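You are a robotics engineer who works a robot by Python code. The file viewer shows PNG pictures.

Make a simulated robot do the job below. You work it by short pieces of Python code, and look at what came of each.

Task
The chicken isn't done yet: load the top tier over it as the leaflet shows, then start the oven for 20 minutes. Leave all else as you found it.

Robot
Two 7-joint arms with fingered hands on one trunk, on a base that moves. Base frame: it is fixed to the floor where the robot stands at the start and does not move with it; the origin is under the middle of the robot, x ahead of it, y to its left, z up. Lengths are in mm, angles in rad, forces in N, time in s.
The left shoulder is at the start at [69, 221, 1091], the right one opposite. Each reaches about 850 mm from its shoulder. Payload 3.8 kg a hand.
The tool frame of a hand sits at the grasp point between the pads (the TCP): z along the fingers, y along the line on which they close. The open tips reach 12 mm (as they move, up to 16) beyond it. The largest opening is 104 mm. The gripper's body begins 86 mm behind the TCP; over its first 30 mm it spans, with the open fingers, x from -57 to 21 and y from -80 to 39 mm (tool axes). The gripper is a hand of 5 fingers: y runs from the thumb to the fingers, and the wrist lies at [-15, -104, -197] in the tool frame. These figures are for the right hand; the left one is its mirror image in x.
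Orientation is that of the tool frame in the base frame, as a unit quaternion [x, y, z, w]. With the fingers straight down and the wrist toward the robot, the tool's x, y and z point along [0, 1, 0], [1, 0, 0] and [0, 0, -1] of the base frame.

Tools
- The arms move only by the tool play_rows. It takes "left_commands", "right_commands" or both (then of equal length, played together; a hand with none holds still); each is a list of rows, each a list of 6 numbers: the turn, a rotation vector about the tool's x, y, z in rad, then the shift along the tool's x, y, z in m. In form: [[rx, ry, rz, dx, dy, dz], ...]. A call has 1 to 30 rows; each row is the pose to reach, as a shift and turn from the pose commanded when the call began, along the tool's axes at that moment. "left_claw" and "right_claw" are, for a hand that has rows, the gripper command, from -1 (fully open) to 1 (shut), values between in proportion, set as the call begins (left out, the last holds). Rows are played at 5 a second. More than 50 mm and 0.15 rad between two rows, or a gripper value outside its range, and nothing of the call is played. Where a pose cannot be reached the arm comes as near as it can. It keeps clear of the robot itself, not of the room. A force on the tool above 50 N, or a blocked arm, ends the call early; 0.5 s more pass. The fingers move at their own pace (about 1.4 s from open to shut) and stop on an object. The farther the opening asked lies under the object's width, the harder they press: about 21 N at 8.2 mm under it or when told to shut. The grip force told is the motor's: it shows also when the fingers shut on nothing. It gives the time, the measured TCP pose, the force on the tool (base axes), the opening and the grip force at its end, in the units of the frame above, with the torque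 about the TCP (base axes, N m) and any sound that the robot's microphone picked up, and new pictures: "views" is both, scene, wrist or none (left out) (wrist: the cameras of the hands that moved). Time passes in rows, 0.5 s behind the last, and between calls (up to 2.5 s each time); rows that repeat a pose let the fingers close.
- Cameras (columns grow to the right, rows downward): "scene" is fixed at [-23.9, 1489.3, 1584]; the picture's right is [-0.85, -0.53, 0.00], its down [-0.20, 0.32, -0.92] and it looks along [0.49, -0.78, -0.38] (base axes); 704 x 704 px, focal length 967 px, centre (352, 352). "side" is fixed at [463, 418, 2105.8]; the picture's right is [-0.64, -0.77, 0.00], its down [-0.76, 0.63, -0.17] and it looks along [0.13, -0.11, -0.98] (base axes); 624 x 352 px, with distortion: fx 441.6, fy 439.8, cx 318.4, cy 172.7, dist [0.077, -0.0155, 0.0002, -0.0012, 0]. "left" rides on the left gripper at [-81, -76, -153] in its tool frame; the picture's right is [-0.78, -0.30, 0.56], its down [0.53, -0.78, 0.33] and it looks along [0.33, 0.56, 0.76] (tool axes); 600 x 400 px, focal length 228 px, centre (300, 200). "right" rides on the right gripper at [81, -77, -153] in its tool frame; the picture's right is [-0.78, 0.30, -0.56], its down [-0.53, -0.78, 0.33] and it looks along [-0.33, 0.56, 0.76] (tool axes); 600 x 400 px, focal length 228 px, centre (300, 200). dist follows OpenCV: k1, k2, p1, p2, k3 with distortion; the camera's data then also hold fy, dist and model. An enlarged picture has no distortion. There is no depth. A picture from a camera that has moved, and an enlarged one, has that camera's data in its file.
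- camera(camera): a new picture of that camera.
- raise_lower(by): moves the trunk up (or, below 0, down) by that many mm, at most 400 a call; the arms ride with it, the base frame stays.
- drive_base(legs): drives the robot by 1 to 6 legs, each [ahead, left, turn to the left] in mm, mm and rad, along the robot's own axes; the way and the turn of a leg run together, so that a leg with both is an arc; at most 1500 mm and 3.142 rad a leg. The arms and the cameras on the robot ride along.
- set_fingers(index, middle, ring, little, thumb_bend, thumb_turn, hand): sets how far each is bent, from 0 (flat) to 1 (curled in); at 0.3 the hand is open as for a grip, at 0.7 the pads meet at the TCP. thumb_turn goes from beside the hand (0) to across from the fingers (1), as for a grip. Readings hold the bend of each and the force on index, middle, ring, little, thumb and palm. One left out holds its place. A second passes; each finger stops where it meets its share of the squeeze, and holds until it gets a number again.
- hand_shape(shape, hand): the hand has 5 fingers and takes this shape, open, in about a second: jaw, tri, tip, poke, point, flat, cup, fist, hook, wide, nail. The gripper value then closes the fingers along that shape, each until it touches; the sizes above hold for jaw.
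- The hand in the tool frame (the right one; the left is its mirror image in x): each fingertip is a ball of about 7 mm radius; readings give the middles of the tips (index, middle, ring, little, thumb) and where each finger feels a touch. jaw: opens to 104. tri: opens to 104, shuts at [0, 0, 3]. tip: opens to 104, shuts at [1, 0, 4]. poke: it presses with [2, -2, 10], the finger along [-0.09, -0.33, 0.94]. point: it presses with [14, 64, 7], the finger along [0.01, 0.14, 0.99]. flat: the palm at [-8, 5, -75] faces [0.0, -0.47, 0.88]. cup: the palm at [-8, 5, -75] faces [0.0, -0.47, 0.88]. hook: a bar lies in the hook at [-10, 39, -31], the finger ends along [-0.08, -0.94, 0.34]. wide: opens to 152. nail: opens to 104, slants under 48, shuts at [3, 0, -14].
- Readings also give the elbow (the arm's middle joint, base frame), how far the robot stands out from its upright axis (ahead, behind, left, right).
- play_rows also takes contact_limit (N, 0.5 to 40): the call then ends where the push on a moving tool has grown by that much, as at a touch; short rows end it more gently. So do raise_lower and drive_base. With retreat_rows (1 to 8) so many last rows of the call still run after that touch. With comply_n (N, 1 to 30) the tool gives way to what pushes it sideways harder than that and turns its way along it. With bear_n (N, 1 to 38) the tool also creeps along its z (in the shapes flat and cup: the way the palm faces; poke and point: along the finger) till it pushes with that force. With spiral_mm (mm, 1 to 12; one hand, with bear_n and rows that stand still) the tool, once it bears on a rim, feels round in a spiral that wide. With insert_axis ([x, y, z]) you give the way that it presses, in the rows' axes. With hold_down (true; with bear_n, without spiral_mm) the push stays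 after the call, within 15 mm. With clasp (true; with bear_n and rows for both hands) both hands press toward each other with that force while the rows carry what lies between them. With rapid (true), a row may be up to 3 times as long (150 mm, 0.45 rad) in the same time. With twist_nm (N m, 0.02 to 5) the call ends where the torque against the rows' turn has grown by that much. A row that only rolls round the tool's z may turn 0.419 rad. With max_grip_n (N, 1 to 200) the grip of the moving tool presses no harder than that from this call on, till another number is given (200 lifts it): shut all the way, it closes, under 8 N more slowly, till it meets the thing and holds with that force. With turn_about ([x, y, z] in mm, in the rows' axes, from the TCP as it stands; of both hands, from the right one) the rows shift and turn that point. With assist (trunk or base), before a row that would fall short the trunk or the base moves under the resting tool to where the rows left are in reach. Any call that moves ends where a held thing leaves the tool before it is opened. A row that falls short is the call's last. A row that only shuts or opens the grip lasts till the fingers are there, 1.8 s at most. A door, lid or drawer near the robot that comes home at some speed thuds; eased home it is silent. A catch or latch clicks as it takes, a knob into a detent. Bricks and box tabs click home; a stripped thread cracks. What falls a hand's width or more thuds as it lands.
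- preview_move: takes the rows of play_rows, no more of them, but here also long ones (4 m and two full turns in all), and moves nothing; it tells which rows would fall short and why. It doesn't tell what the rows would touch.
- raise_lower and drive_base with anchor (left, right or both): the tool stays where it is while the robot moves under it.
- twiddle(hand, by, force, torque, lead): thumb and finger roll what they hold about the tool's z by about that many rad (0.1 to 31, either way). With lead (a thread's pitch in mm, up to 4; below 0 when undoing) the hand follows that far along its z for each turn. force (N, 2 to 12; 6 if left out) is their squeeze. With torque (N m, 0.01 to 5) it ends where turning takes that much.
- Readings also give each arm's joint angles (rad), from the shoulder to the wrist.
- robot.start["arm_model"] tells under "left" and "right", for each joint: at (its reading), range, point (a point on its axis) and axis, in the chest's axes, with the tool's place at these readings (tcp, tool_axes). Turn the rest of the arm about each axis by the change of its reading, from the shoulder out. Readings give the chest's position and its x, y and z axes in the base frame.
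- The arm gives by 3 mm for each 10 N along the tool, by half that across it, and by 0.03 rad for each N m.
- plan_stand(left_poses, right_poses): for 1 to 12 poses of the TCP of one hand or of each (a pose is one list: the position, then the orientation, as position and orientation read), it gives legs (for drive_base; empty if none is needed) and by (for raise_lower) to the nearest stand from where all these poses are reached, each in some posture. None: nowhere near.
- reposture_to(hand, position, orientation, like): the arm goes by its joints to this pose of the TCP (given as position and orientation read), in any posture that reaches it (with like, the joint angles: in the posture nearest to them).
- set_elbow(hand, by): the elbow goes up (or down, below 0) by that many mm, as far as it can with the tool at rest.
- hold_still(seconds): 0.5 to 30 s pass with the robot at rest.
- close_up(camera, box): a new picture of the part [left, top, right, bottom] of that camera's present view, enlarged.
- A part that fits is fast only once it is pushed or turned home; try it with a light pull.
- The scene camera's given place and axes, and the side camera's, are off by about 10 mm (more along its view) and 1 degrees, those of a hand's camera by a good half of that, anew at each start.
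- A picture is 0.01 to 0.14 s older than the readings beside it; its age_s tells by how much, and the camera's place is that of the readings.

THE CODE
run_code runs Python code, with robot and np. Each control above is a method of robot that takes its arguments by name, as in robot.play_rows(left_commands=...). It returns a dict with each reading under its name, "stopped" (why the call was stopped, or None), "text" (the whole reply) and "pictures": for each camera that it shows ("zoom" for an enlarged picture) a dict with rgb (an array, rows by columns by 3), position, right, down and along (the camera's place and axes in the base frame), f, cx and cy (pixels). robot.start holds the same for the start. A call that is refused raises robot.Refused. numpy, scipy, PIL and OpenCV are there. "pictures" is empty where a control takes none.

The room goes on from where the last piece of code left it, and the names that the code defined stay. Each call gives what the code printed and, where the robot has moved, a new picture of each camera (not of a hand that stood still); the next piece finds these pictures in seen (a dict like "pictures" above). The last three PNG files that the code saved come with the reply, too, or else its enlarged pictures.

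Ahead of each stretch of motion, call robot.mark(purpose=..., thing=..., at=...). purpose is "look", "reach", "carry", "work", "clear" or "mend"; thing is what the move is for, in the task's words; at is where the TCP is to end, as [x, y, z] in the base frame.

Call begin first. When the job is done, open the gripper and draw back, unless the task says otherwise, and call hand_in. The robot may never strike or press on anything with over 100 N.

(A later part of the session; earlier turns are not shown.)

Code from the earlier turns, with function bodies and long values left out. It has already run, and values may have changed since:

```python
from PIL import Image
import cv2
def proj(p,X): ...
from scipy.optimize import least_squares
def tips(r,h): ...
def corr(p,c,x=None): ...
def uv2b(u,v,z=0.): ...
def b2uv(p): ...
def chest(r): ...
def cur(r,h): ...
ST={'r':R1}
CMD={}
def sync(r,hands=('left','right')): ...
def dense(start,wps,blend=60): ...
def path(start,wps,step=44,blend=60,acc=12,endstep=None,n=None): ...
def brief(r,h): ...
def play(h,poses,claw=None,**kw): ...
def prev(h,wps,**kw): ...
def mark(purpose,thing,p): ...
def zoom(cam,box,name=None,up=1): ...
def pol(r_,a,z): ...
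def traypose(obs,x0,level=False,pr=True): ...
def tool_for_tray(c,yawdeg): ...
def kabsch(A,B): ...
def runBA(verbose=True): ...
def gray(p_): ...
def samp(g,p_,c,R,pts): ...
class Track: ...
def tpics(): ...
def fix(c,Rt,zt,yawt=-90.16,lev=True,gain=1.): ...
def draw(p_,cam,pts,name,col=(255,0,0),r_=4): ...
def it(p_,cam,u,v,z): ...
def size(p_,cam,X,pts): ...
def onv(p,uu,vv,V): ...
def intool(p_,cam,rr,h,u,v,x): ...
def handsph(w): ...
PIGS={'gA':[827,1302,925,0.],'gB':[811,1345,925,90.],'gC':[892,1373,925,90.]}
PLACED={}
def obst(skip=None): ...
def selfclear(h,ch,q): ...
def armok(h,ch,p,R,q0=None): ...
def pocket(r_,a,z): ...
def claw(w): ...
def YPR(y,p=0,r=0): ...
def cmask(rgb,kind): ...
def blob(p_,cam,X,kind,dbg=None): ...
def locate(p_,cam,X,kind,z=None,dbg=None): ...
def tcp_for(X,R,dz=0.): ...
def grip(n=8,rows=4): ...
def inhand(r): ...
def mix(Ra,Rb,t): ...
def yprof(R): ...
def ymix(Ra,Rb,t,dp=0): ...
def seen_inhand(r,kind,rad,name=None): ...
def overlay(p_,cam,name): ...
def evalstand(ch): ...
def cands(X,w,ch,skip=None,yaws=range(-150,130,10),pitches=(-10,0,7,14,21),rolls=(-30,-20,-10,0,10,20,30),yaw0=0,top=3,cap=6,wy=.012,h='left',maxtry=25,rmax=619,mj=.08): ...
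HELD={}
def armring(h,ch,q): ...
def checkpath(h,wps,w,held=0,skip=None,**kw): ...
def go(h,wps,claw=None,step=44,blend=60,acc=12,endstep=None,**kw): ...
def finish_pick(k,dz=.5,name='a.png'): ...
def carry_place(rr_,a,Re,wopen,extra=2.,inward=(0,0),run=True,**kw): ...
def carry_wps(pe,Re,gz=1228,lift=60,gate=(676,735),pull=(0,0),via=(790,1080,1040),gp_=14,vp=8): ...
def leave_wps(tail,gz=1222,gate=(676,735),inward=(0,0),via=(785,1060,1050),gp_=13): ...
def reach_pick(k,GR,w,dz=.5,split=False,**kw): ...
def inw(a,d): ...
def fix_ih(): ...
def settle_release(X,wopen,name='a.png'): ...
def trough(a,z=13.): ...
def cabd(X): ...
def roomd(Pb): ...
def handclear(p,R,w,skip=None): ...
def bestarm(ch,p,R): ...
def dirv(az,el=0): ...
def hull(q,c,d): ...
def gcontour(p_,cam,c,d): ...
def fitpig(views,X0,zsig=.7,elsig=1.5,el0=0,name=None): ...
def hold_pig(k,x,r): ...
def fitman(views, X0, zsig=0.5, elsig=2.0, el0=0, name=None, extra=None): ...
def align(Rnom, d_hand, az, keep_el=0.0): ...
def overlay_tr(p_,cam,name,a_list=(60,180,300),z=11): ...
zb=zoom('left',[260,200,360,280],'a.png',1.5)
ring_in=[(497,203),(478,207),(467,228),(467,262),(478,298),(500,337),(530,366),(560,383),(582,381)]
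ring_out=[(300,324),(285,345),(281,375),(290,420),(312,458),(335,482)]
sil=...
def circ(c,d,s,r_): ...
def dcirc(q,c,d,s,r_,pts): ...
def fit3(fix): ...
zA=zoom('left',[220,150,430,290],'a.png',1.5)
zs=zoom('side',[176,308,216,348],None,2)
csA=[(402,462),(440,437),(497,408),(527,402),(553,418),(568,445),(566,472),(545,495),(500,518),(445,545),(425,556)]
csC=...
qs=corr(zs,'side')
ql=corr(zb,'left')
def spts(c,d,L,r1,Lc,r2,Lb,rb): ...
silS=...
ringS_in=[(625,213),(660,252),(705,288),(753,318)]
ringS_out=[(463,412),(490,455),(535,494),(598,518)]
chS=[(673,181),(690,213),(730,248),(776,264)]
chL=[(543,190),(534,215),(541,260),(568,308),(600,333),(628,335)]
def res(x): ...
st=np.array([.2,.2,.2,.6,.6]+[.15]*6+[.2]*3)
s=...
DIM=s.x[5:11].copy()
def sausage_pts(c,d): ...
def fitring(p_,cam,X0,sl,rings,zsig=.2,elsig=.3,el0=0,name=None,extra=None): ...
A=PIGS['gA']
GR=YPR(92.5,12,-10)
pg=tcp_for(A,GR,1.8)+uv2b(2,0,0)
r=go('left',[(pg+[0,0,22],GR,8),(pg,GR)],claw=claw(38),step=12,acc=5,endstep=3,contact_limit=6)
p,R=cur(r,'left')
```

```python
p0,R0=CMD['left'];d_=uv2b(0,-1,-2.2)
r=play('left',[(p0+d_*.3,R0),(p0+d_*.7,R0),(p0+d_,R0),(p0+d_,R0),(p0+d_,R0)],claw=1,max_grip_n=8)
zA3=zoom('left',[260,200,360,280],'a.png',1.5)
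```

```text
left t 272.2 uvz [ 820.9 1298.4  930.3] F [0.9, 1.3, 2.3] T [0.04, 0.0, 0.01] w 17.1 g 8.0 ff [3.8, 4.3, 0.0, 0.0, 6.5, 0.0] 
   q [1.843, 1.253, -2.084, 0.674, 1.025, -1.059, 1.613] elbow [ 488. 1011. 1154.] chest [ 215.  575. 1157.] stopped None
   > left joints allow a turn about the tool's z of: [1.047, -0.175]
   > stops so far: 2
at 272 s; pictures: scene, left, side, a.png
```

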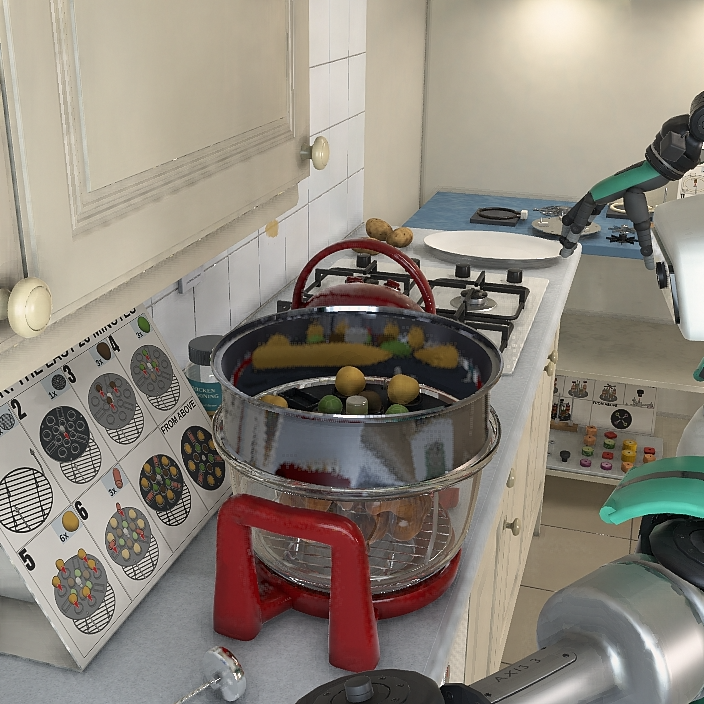

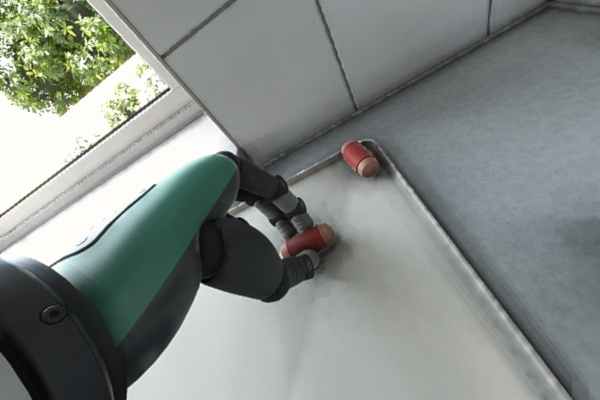

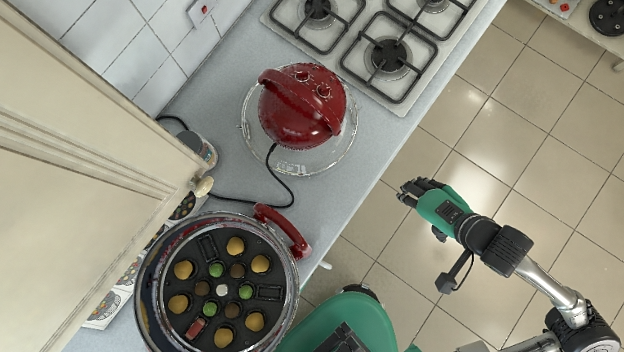

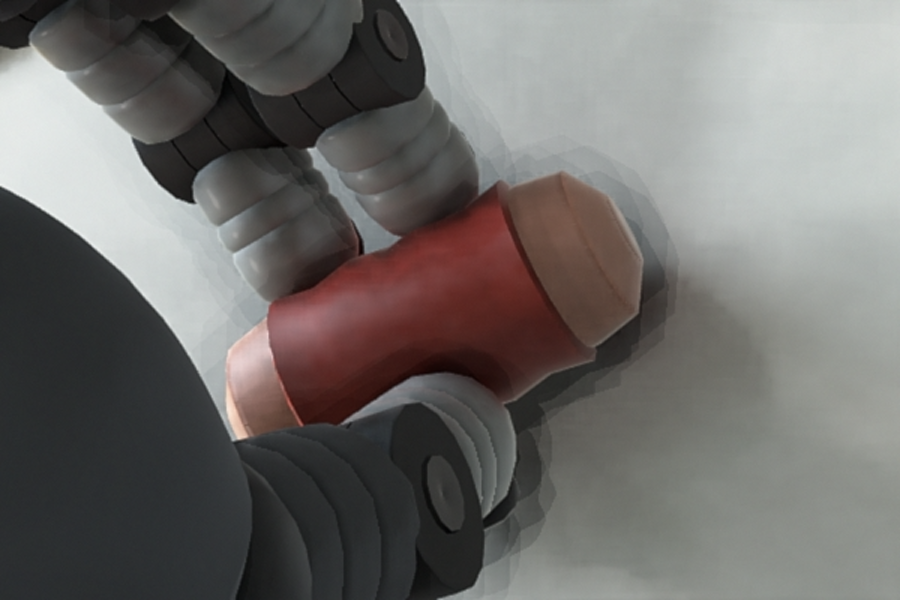

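```python
sl=[(500,183),(562,172),(606,195),(643,262),(638,310),(594,352),(268,310),(228,350),(226,385),(235,435)]
rg=[(DIM[4],DIM[5],[(498,185),(505,220),(530,275),(560,320),(594,355)]),(-DIM[4],DIM[5],[(268,312),(272,352),(285,392),(302,425)]),(DIM[2],DIM[3],[(562,175),(570,212),(595,265),(630,308)])]
x=fitring(zA3,'left',A,sl,rg,zsig=.3,elsig=1.5,name='a.png')
x2=fitring(zA3,'left',A,sl,rg,zsig=10,elsig=10)
hold_pig('gA',x,r);HELD['rad']=10.6
PIGS.pop('gA',None)
ch=chest(ST['r'])
for pp in (8,11,14):
  for ro in (-10,):
    Re=align(YPR(-59.7,pp,ro),HELD['d'],30.3);X=trough(300,20);pe=uv2b(*X)-Re@HELD['ih'];print(np.round(yprof(Re)),{k:round(float(v),1) for k,v in handclear(pe,Re,28).items()},bestarm(ch,pe,Re))
```

```text
fit [ 825.3 1301.3  926.8    3.1    1.1] rms 0.58
fit [ 824.5 1302.8  924.8    3.5    0.3] rms 0.4
in hand [-3.8  1.9  4.7] [ 0.988 -0.011 -0.153]
[-60.   8.  -9.] {'items': 3.3, 'wall': 29.7, 'floor': 2.4, 'cab': 185.7} (0.42, array([ 2.04,  0.67, -1.48,  2.09,  1.54, -0.99,  0.79]), 100, 186, 49)
[-60.  11.  -9.] {'items': 4.4, 'wall': 22.6, 'floor': 1.2, 'cab': 187.1} (0.38, array([ 1.76,  0.66, -1.22,  2.14,  1.37, -1.14,  0.79]), 96, 199, 34)
[-60.  14.  -9.] {'items': 5.6, 'wall': 15.3, 'floor': 0.0, 'cab': 188.7} (0.34, array([ 1.75,  0.69, -1.23,  2.18,  1.32, -1.09,  0.81]), 93, 204, 30)
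at 272 s; pictures: a.png
```

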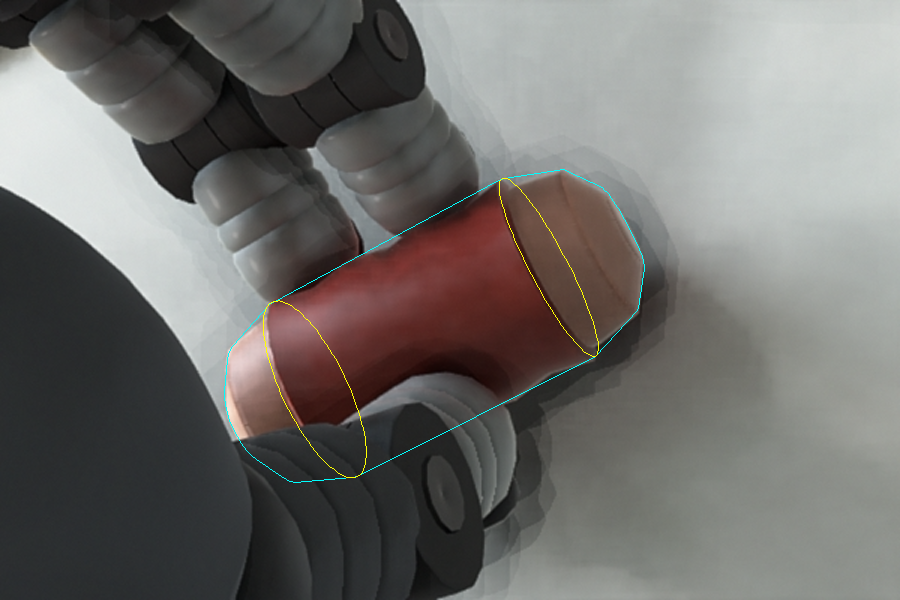

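```python
HELD['ih']=np.array([-2.5,.6,4.7])
Re=align(YPR(-59.7,10,-9),HELD['d'],30.3);X=trough(300,20);pe=uv2b(*X)-Re@HELD['ih']
p,R=CMD['left']
W=carry_wps(pe,Re,via=(785,1070,1050),pull=(-10,-35),lift=65);inward=inw(300,15)
W[-3]=(W[-3][0]+uv2b(*inward),)+W[-3][1:];W[-1]=(pe+[0,0,11],Re)
for w in W: print(b2uv(w[0]).round(),np.round(yprof(w[1])))
ok=checkpath('left',W,2*HELD['rad'],HELD['rad'],endstep=5)
if ok:
    mark('carry','pig in blanket',pe);r=go('left',W,endstep=5)
    p,R=cur(r,'left');print('sausage',b2uv(p+R@HELD['ih']).round(1),'target',X.round(1))
    zt=zoom('left',[260,195,380,295],'b.png',1.5);overlay_tr(zt,'left','a.png')
```

```text
[ 816. 1264.  995.] [ 92.  12. -10.]
[ 785. 1070. 1050.] [ 54.  19. -10.]
[ 676.  735. 1228.] [-5. 18. -9.]
[ 594.  421. 1218.] [-56.  15.  -9.]
[ 581.  414. 1154.] [-60.  10.  -9.]
[ 581.  414. 1120.] [-60.  10.  -9.]
{'counter': (19, 0), 'cab': (89, 13), 'knobs': (102, 14), 'ring': (29, 19), 'items': (10, 30), 'handleL': (121, 15), 'sill': (99, 0), 'self': (73, 21), 'armcab': (74, 15), 'armring': (54, 30), 'ik': (0, 30)}
31 rows: every row is in reach
left t 278.5 uvz [ 579.6  415.1 1123.7] F [0.0, 0.0, 0.0] T [-0.02, 0.01, -0.01] w 14.9 g 8.2 ff [2.6, 2.9, 0.0, 0.1, 6.0, 0.1] 
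   q [2.251, 0.691, -1.649, 2.112, 1.628, -0.853, 0.815] elbow [ 553.  882. 1272.] chest [ 216.  576. 1156.] stopped None
   > left joints allow a turn about the tool's z of: [3.316, -2.967]
   > stops so far: 2
sausage [ 577.5  412.3 1119.6] target [ 579.1  411.  1105. ]
at 278 s; pictures: scene, left, side, b.png, a.png
```

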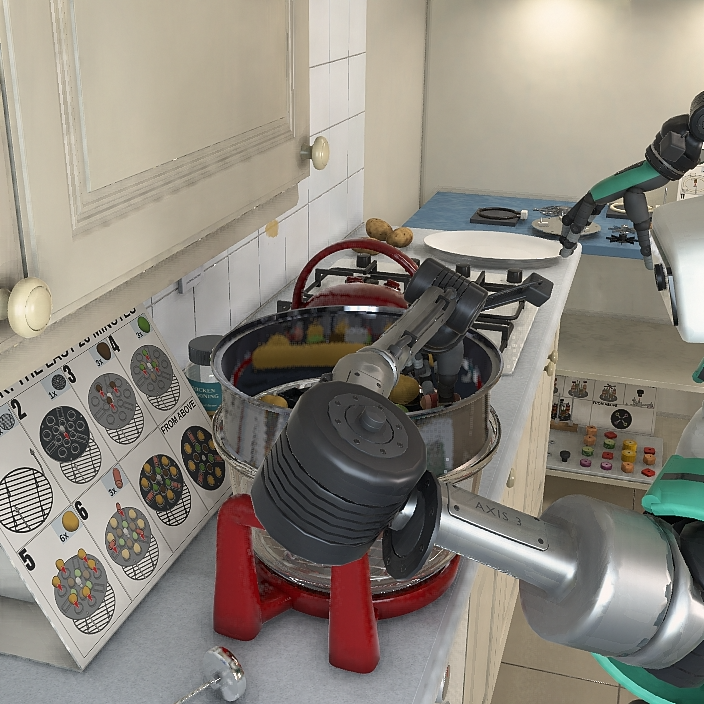

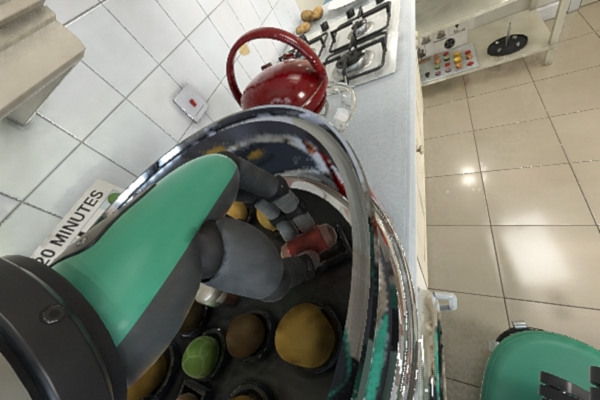

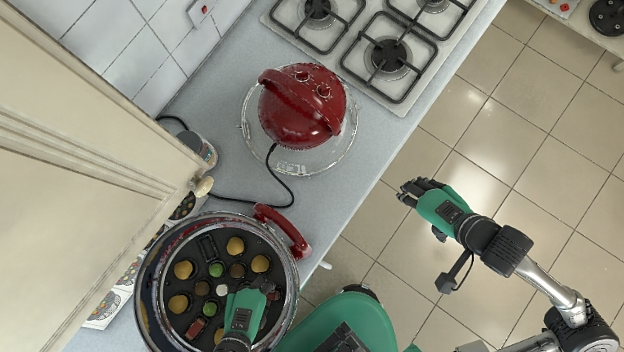

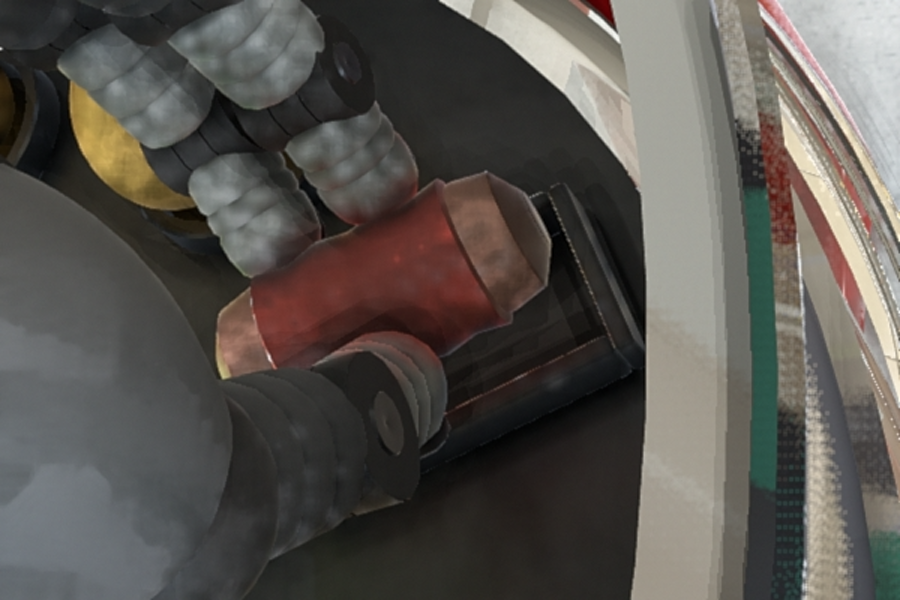

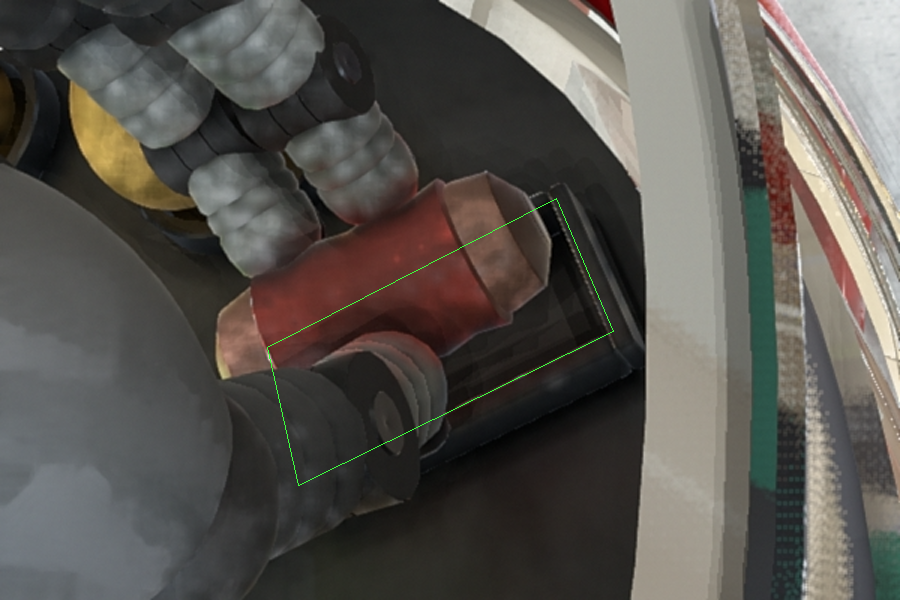

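```python
sl=[(438,180),(487,172),(528,195),(551,243),(546,288),(510,322),(250,285),(219,313),(216,350),(222,377)]
rg=[(DIM[4],DIM[5],[(440,182),(446,215),(466,258),(490,297),(510,322)]),(-DIM[4],DIM[5],[(250,287),(254,320),(263,348),(274,367)]),(DIM[2],DIM[3],[(487,174),(498,212),(520,255),(544,286)])]
Xs=b2uv(p+R@HELD['ih'])
x=fitring(zt,'left',[*Xs,210.3],sl,rg,zsig=.5,elsig=5,name='a.png');print(R.T@(uv2b(*x[:3])-p))
x2=fitring(zt,'left',[*Xs,210.3],sl,rg,zsig=10,elsig=10);print(R.T@(uv2b(*x2[:3])-p))
zs2=zoom('side',[250,275,295,315],None,1.5);q_=corr(zs2,'side');im=zs2['rgb'].copy()
cv2.polylines(im,[hull(q_,uv2b(*x[:3]),dirv(x[3],x[4])).astype(np.int32)],True,(0,255,255),1);zz=dict(zs2);zz['rgb']=im;overlay_tr(zz,'side','b.png')
```

```text
fit [ 574.5  414.1 1119.   209.6    0.7] rms 0.69
[-4.192 -2.46   5.038]
fit [ 576.4  412.9 1116.1  210.4   -0.9] rms 0.36
[-2.667 -0.981  8.007]
at 278 s; pictures: a.png, b.png
```

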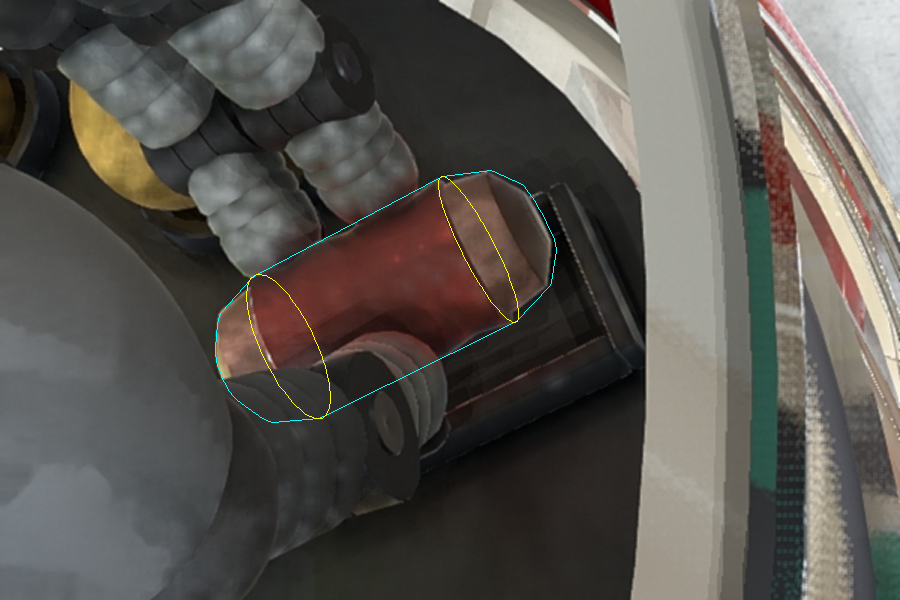

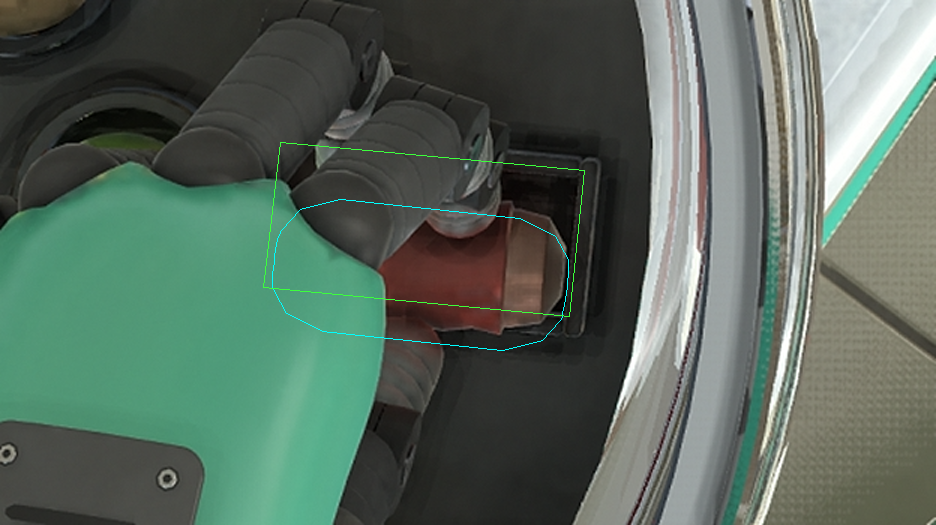

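```python
HELD['ih']=R.T@(uv2b(576.3,412.8,1116.4)-p);X=trough(300,17.5)+[.3,.3,0]
e=uv2b(*X)-(p+R@HELD['ih']);p0,R0=CMD['left']
r=play('left',[(p0+e*[.8,.8,.3],R0),(p0+e*[1,1,.65],R0),(p0+e*[1,1,.9],R0),(p0+e*[1,1,1],R0)],contact_limit=5)
p,R=cur(r,'left');print('sausage',b2uv(p+R@HELD['ih']).round(1),'target',X.round(1))
overlay_tr(zoom('side',[250,275,295,315],None,1.5),'side','a.png')
if not r['stopped'] and np.linalg.norm((uv2b(*X)-(p+R@HELD['ih']))[:2])<1.8:
    mark('clear','pig in blanket',CMD['left'][0])
    r=play('left',[CMD['left']],claw=claw(28))
    overlay_tr(zoom('side',[250,275,295,315],None,1.5),'side','b.png')
    overlay_tr(zoom('left',[260,195,380,295],None,1.5),'left','c.png')
```

```text
left t 279.8 uvz [ 582.2  412.1 1109.3] F [-0.4, 0.4, 0.0] T [0.02, -0.01, -0.02] w 14.8 g 7.6 ff [2.5, 2.9, 0.0, 0.0, 6.7, 0.0] 
   q [2.227, 0.686, -1.67, 2.121, 1.583, -0.833, 0.833] elbow [ 553.  884. 1271.] chest [ 216.  576. 1156.] stopped None
   > left joints allow a turn about the tool's z of: [3.316, -2.967]
   > stops so far: 2
sausage [ 578.9  409.8 1102. ] target [ 579.4  411.3 1102.5]
left t 281.3 uvz [ 582.7  412.3 1109.5] F [0.9, 0.6, -1.1] T [0.0, 0.02, -0.01] w 27.3 g 0.1 ff [0.0, 0.0, 0.0, 0.0, 0.0, 0.0] 
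   q [2.227, 0.688, -1.67, 2.121, 1.583, -0.833, 0.831] elbow [ 553.  884. 1271.] chest [ 216.  576. 1156.] stopped None
   > left joints allow a turn about the tool's z of: [3.316, -2.967]
   > stops so far: 2
at 281 s; pictures: scene, left, side, a.png, b.png, c.png
```

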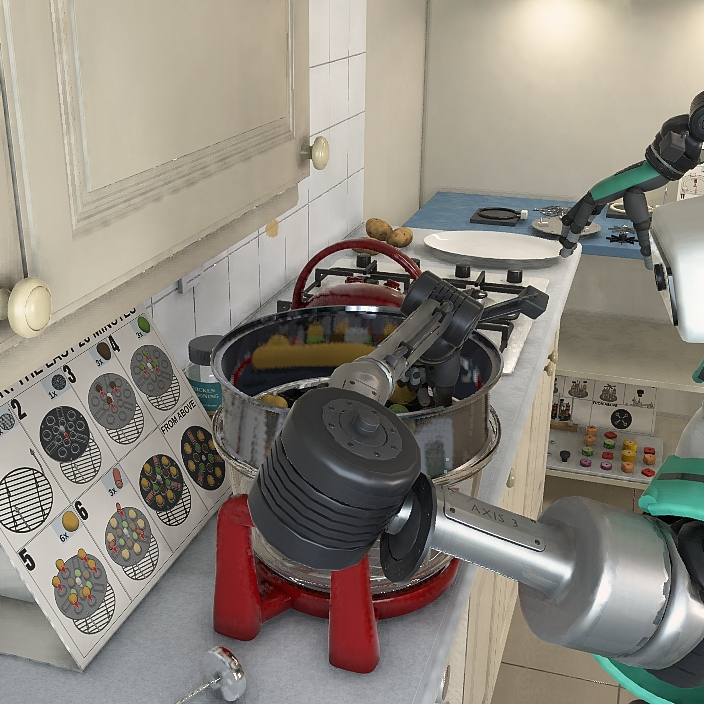

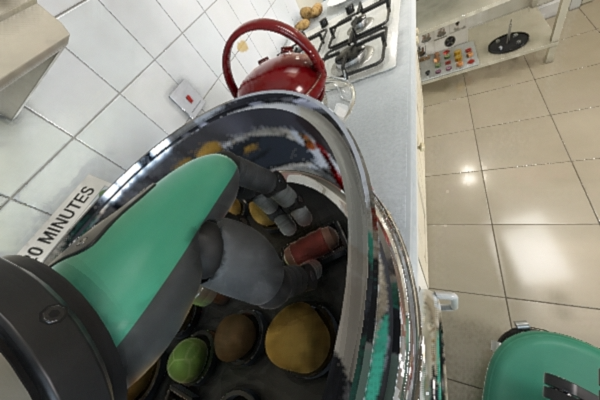

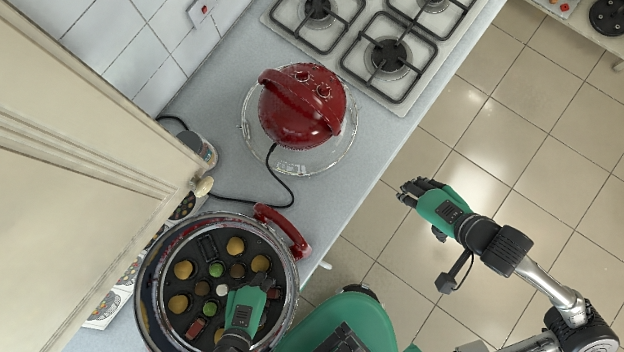

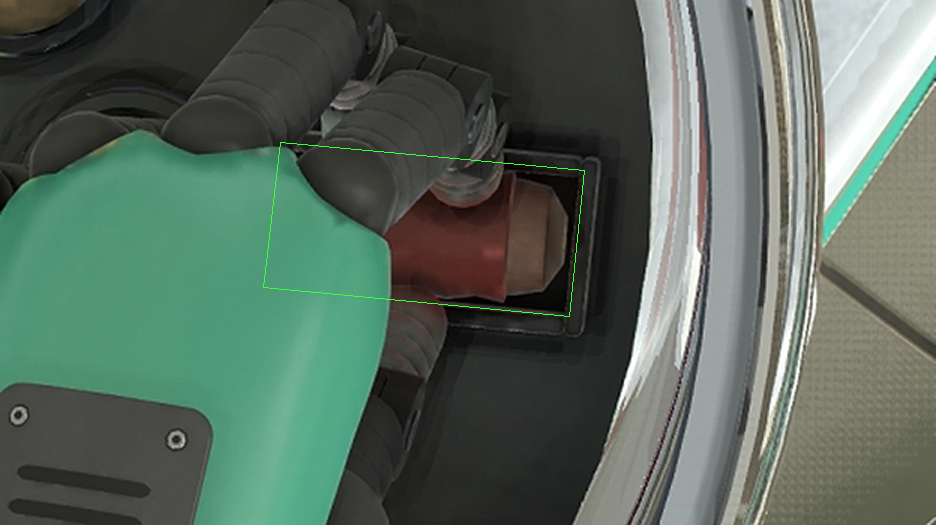

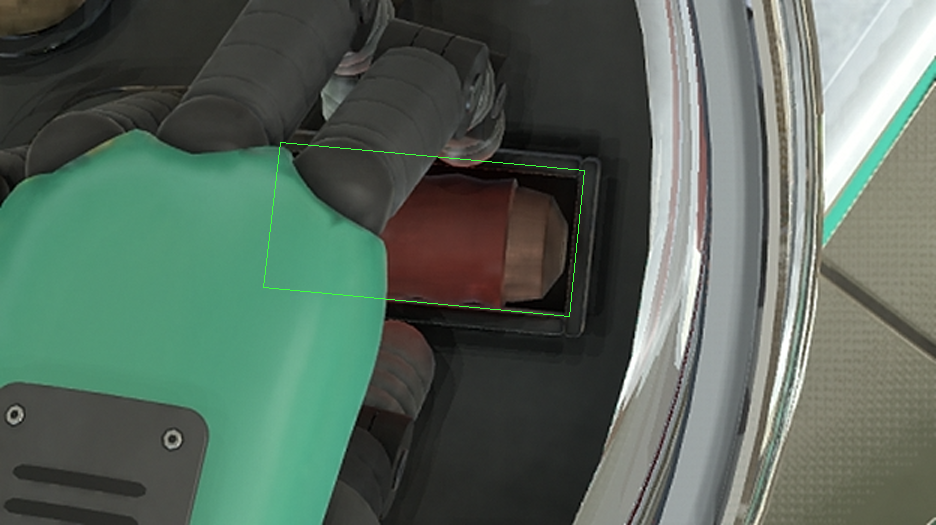

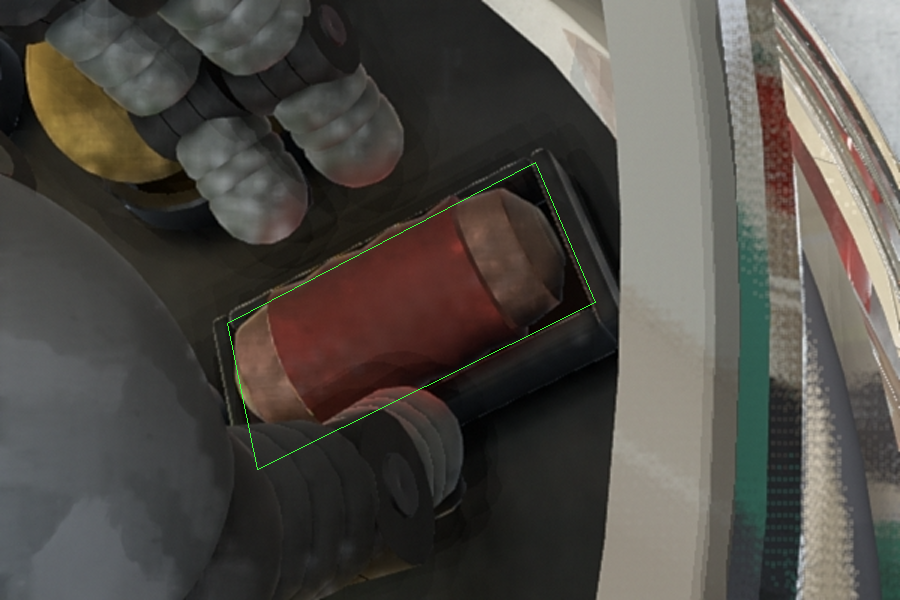

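```python
zt=zoom('left',[260,195,380,295],None,1.5)
sl=[(458,198),(498,188),(540,208),(563,256),(558,300),(526,330),(268,300),(240,328),(235,370),(252,412),(314,418)]
rg=[(DIM[4],DIM[5],[(455,203),(462,245),(485,292),(522,330)]),(-DIM[4],DIM[5],[(268,304),(274,345),(292,385),(314,418)]),(DIM[2],DIM[3],[(498,190),(508,232),(532,275),(556,300)])]
x=fitring(zt,'left',[579,411,1098,210.3],sl,rg,zsig=10,elsig=10,name='a.png')
zs=zoom('side',[176,308,216,348],'b.png',1.5)
q_=corr(zt,'left');q0=corr(robot.camera(camera='left')['pictures']['left'],'left');print(proj(q0,uv2b(*trough(180,12))))
```

```text
fit [ 580.7  409.8 1094.3  208.9    0.7] rms 0.87
[158.964 442.053]
at 281 s; pictures: a.png, b.png
```

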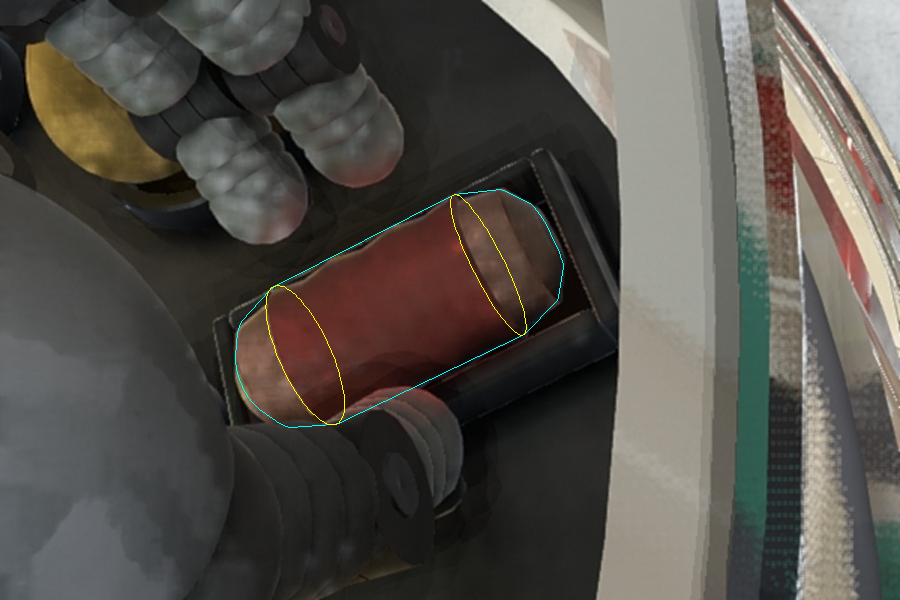

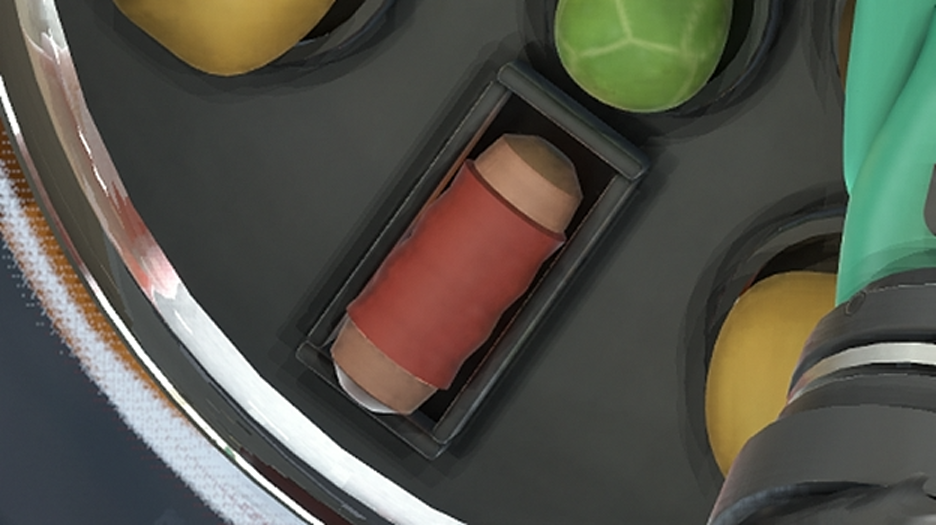

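```python
for i,s_ in enumerate((-13,0,13)): PLACED['gA%d'%i]=[*(trough(300,11)+pol(s_,30.3,0)),10.6]
for k in ('gB0','gB1','gB2'): PLACED.pop(k,None)
RB=YPR(0,9,14);pB=uv2b(664.8,563.5,1107.5);print(handclear(pB,RB,29),bestarm(chest(ST['r']),pB,RB))
p,R=CMD['left']
W=[(p+[0,0,45]+uv2b(5,3),R,20),(uv2b(640,490,1172),ymix(R,RB,.6),40),(pB+[0,0,45]+uv2b(0,-8),RB,20),(pB,RB)]
ok=checkpath('left',W,28,endstep=4,step=35)
```

```text
{'items': np.float64(3.3488088213834004), 'wall': np.float64(8.84385201514391), 'floor': np.float64(0.7616096743188336), 'cab': np.float64(140.59004746634568)} (0.36, array([ 2.53,  0.54, -1.92,  2.11,  1.45, -1.64,  1.61]), 84, 156, 56)
{'counter': (189, 18), 'cab': (124, 13), 'knobs': (197, 2), 'ring': (11, 18), 'items': (3, 0), 'handleL': (51, 18), 'sill': (832, 3), 'self': (73, 8), 'armcab': (122, 12), 'armring': (53, 18), 'ik': (0, 18)}
19 rows: every row is in reach
at 281 s; pictures: scene, side
```

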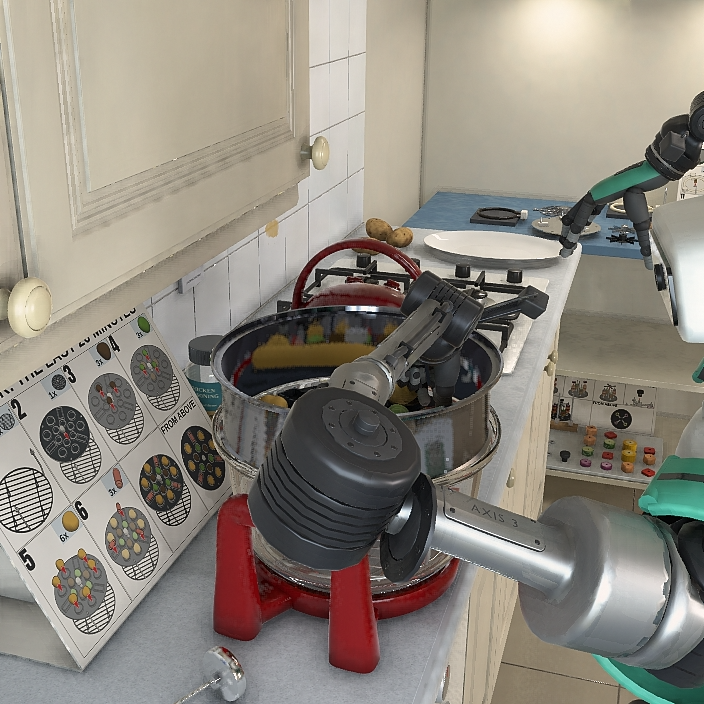

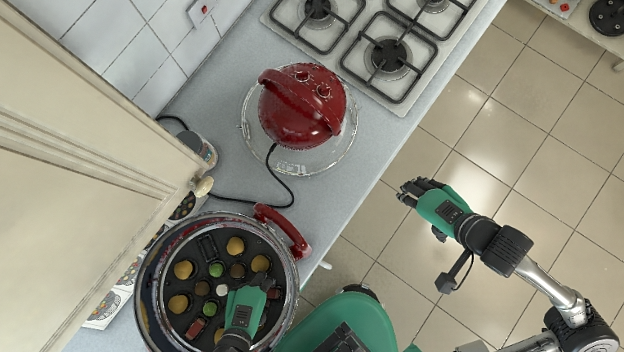

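```python
W[-1]=(pB+[0,0,6]+uv2b(.7,0),RB)
mark('mend','pig in blanket',pB)
r=go('left',W,endstep=4,step=35)
p,R=cur(r,'left');e=pB-p;p0,R0=CMD['left'];print(b2uv(e))
if not r['stopped'] and np.linalg.norm(e)<13:
    r=play('left',[(p0+e*[.8,.8,.5],R0),(p0+e*[.8,.8,.9],R0)],contact_limit=4)
overlay_tr(zoom('left',[260,195,380,295],None,1.5),'left','a.png')
```

```text
left t 285.6 uvz [ 663.9  561.9 1111.9] F [0.2, -0.9, -0.4] T [0.02, -0.02, 0.0] w 27.3 g 0.1 ff [0.0, 0.0, 0.0, 0.1, 0.0, 0.1] 
   q [2.594, 0.524, -1.965, 2.1, 1.494, -1.602, 1.604] elbow [ 513.  851. 1349.] chest [ 216.  573. 1156.] stopped None
   > left joints allow a turn about the tool's z of: [3.84, -1.92]
   > stops so far: 2
[ 0.899  1.637 -4.4  ]
left t 286.3 uvz [ 664.3  565.3 1110.3] F [-0.8, -0.3, -0.1] T [-0.03, -0.03, -0.02] w 27.3 g 0.1 ff [0.1, 0.0, 0.0, 0.1, 0.0, 0.0] 
   q [2.59, 0.531, -1.969, 2.108, 1.485, -1.6, 1.609] elbow [ 512.  857. 1346.] chest [ 216.  573. 1155.] stopped None
   > left joints allow a turn about the tool's z of: [4.014, -1.92]
   > stops so far: 2
at 286 s; pictures: scene, left, side, a.png
```

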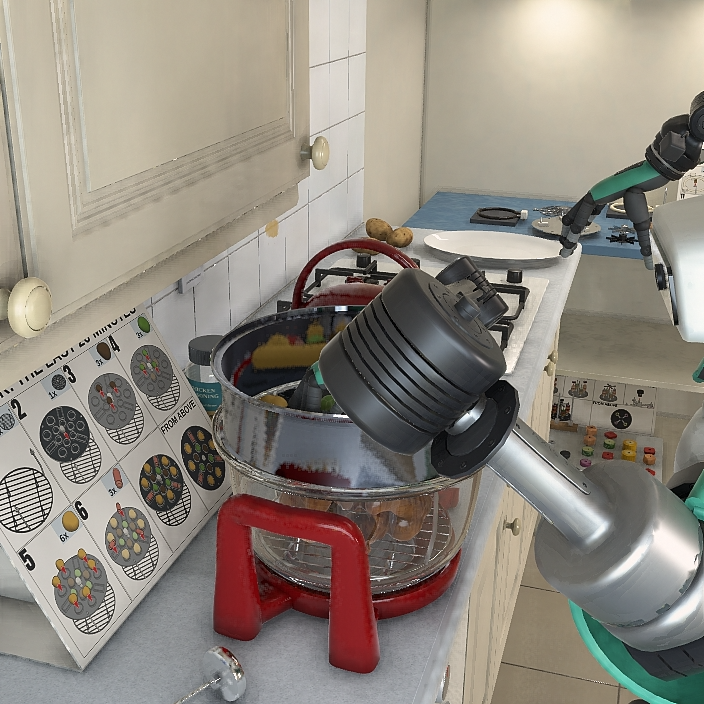

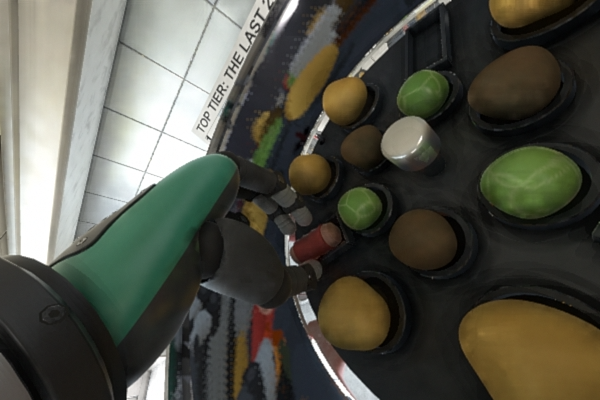

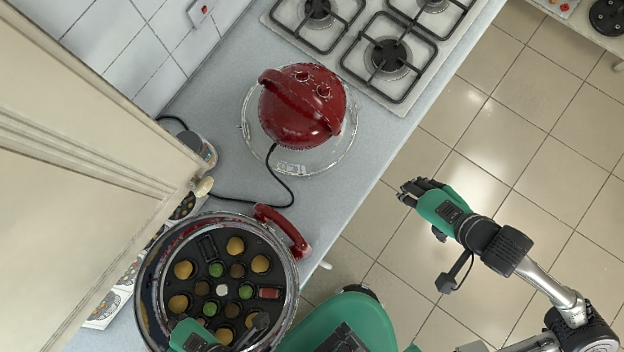

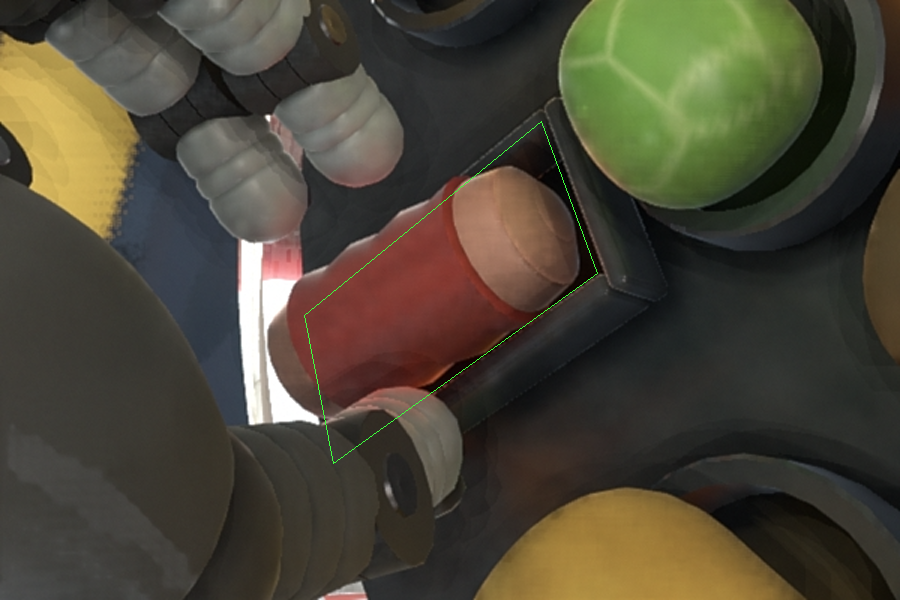

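```python
p0,R0=CMD['left'];d_=uv2b(.3,0,-2.8)
r=play('left',[(p0+d_*.6,R0),(p0+d_,R0),(p0+d_,R0),(p0+d_,R0)],claw=1,max_grip_n=5)
overlay_tr(zoom('left',[260,195,380,295],None,1.5),'left','a.png')
if not r['stopped'] and r['left_finger forces'][4]>1 and np.linalg.norm(r['left_ft_force'])<8:
    p0,R0=CMD['left'];d_=uv2b(0,-4,-.5)
    r=play('left',[(p0+d_*.4,R0),(p0+d_*.8,R0),(p0+d_,R0)],contact_limit=6)
    overlay_tr(zoom('left',[260,195,380,295],None,1.5),'left','b.png');zoom('side',[176,308,216,348],'c.png',1.5)
```

```text
left t 287.6 uvz [ 663.5  564.2 1108.5] F [-0.4, -0.7, 1.1] T [-0.01, 0.0, 0.04] w 12.0 g 4.8 ff [2.3, 1.1, 0.1, 0.1, 3.9, 0.0] 
   q [2.587, 0.529, -1.97, 2.11, 1.482, -1.599, 1.613] elbow [ 513.  856. 1348.] chest [ 216.  573. 1155.] stopped None
   > left joints allow a turn about the tool's z of: [4.014, -1.92]
   > stops so far: 2
left t 288.7 uvz [ 664.1  561.1 1107.8] F [-1.2, 1.6, 1.7] T [0.02, 0.03, 0.04] w 11.6 g 4.9 ff [2.8, 1.6, 0.0, 0.0, 4.0, 0.0] 
   q [2.581, 0.518, -1.967, 2.101, 1.484, -1.6, 1.616] elbow [ 512.  851. 1346.] chest [ 216.  574. 1155.] stopped None
   > left joints allow a turn about the tool's z of: [4.014, -1.92]
   > stops so far: 2
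at 289 s; pictures: scene, left, side, a.png, b.png, c.png
```

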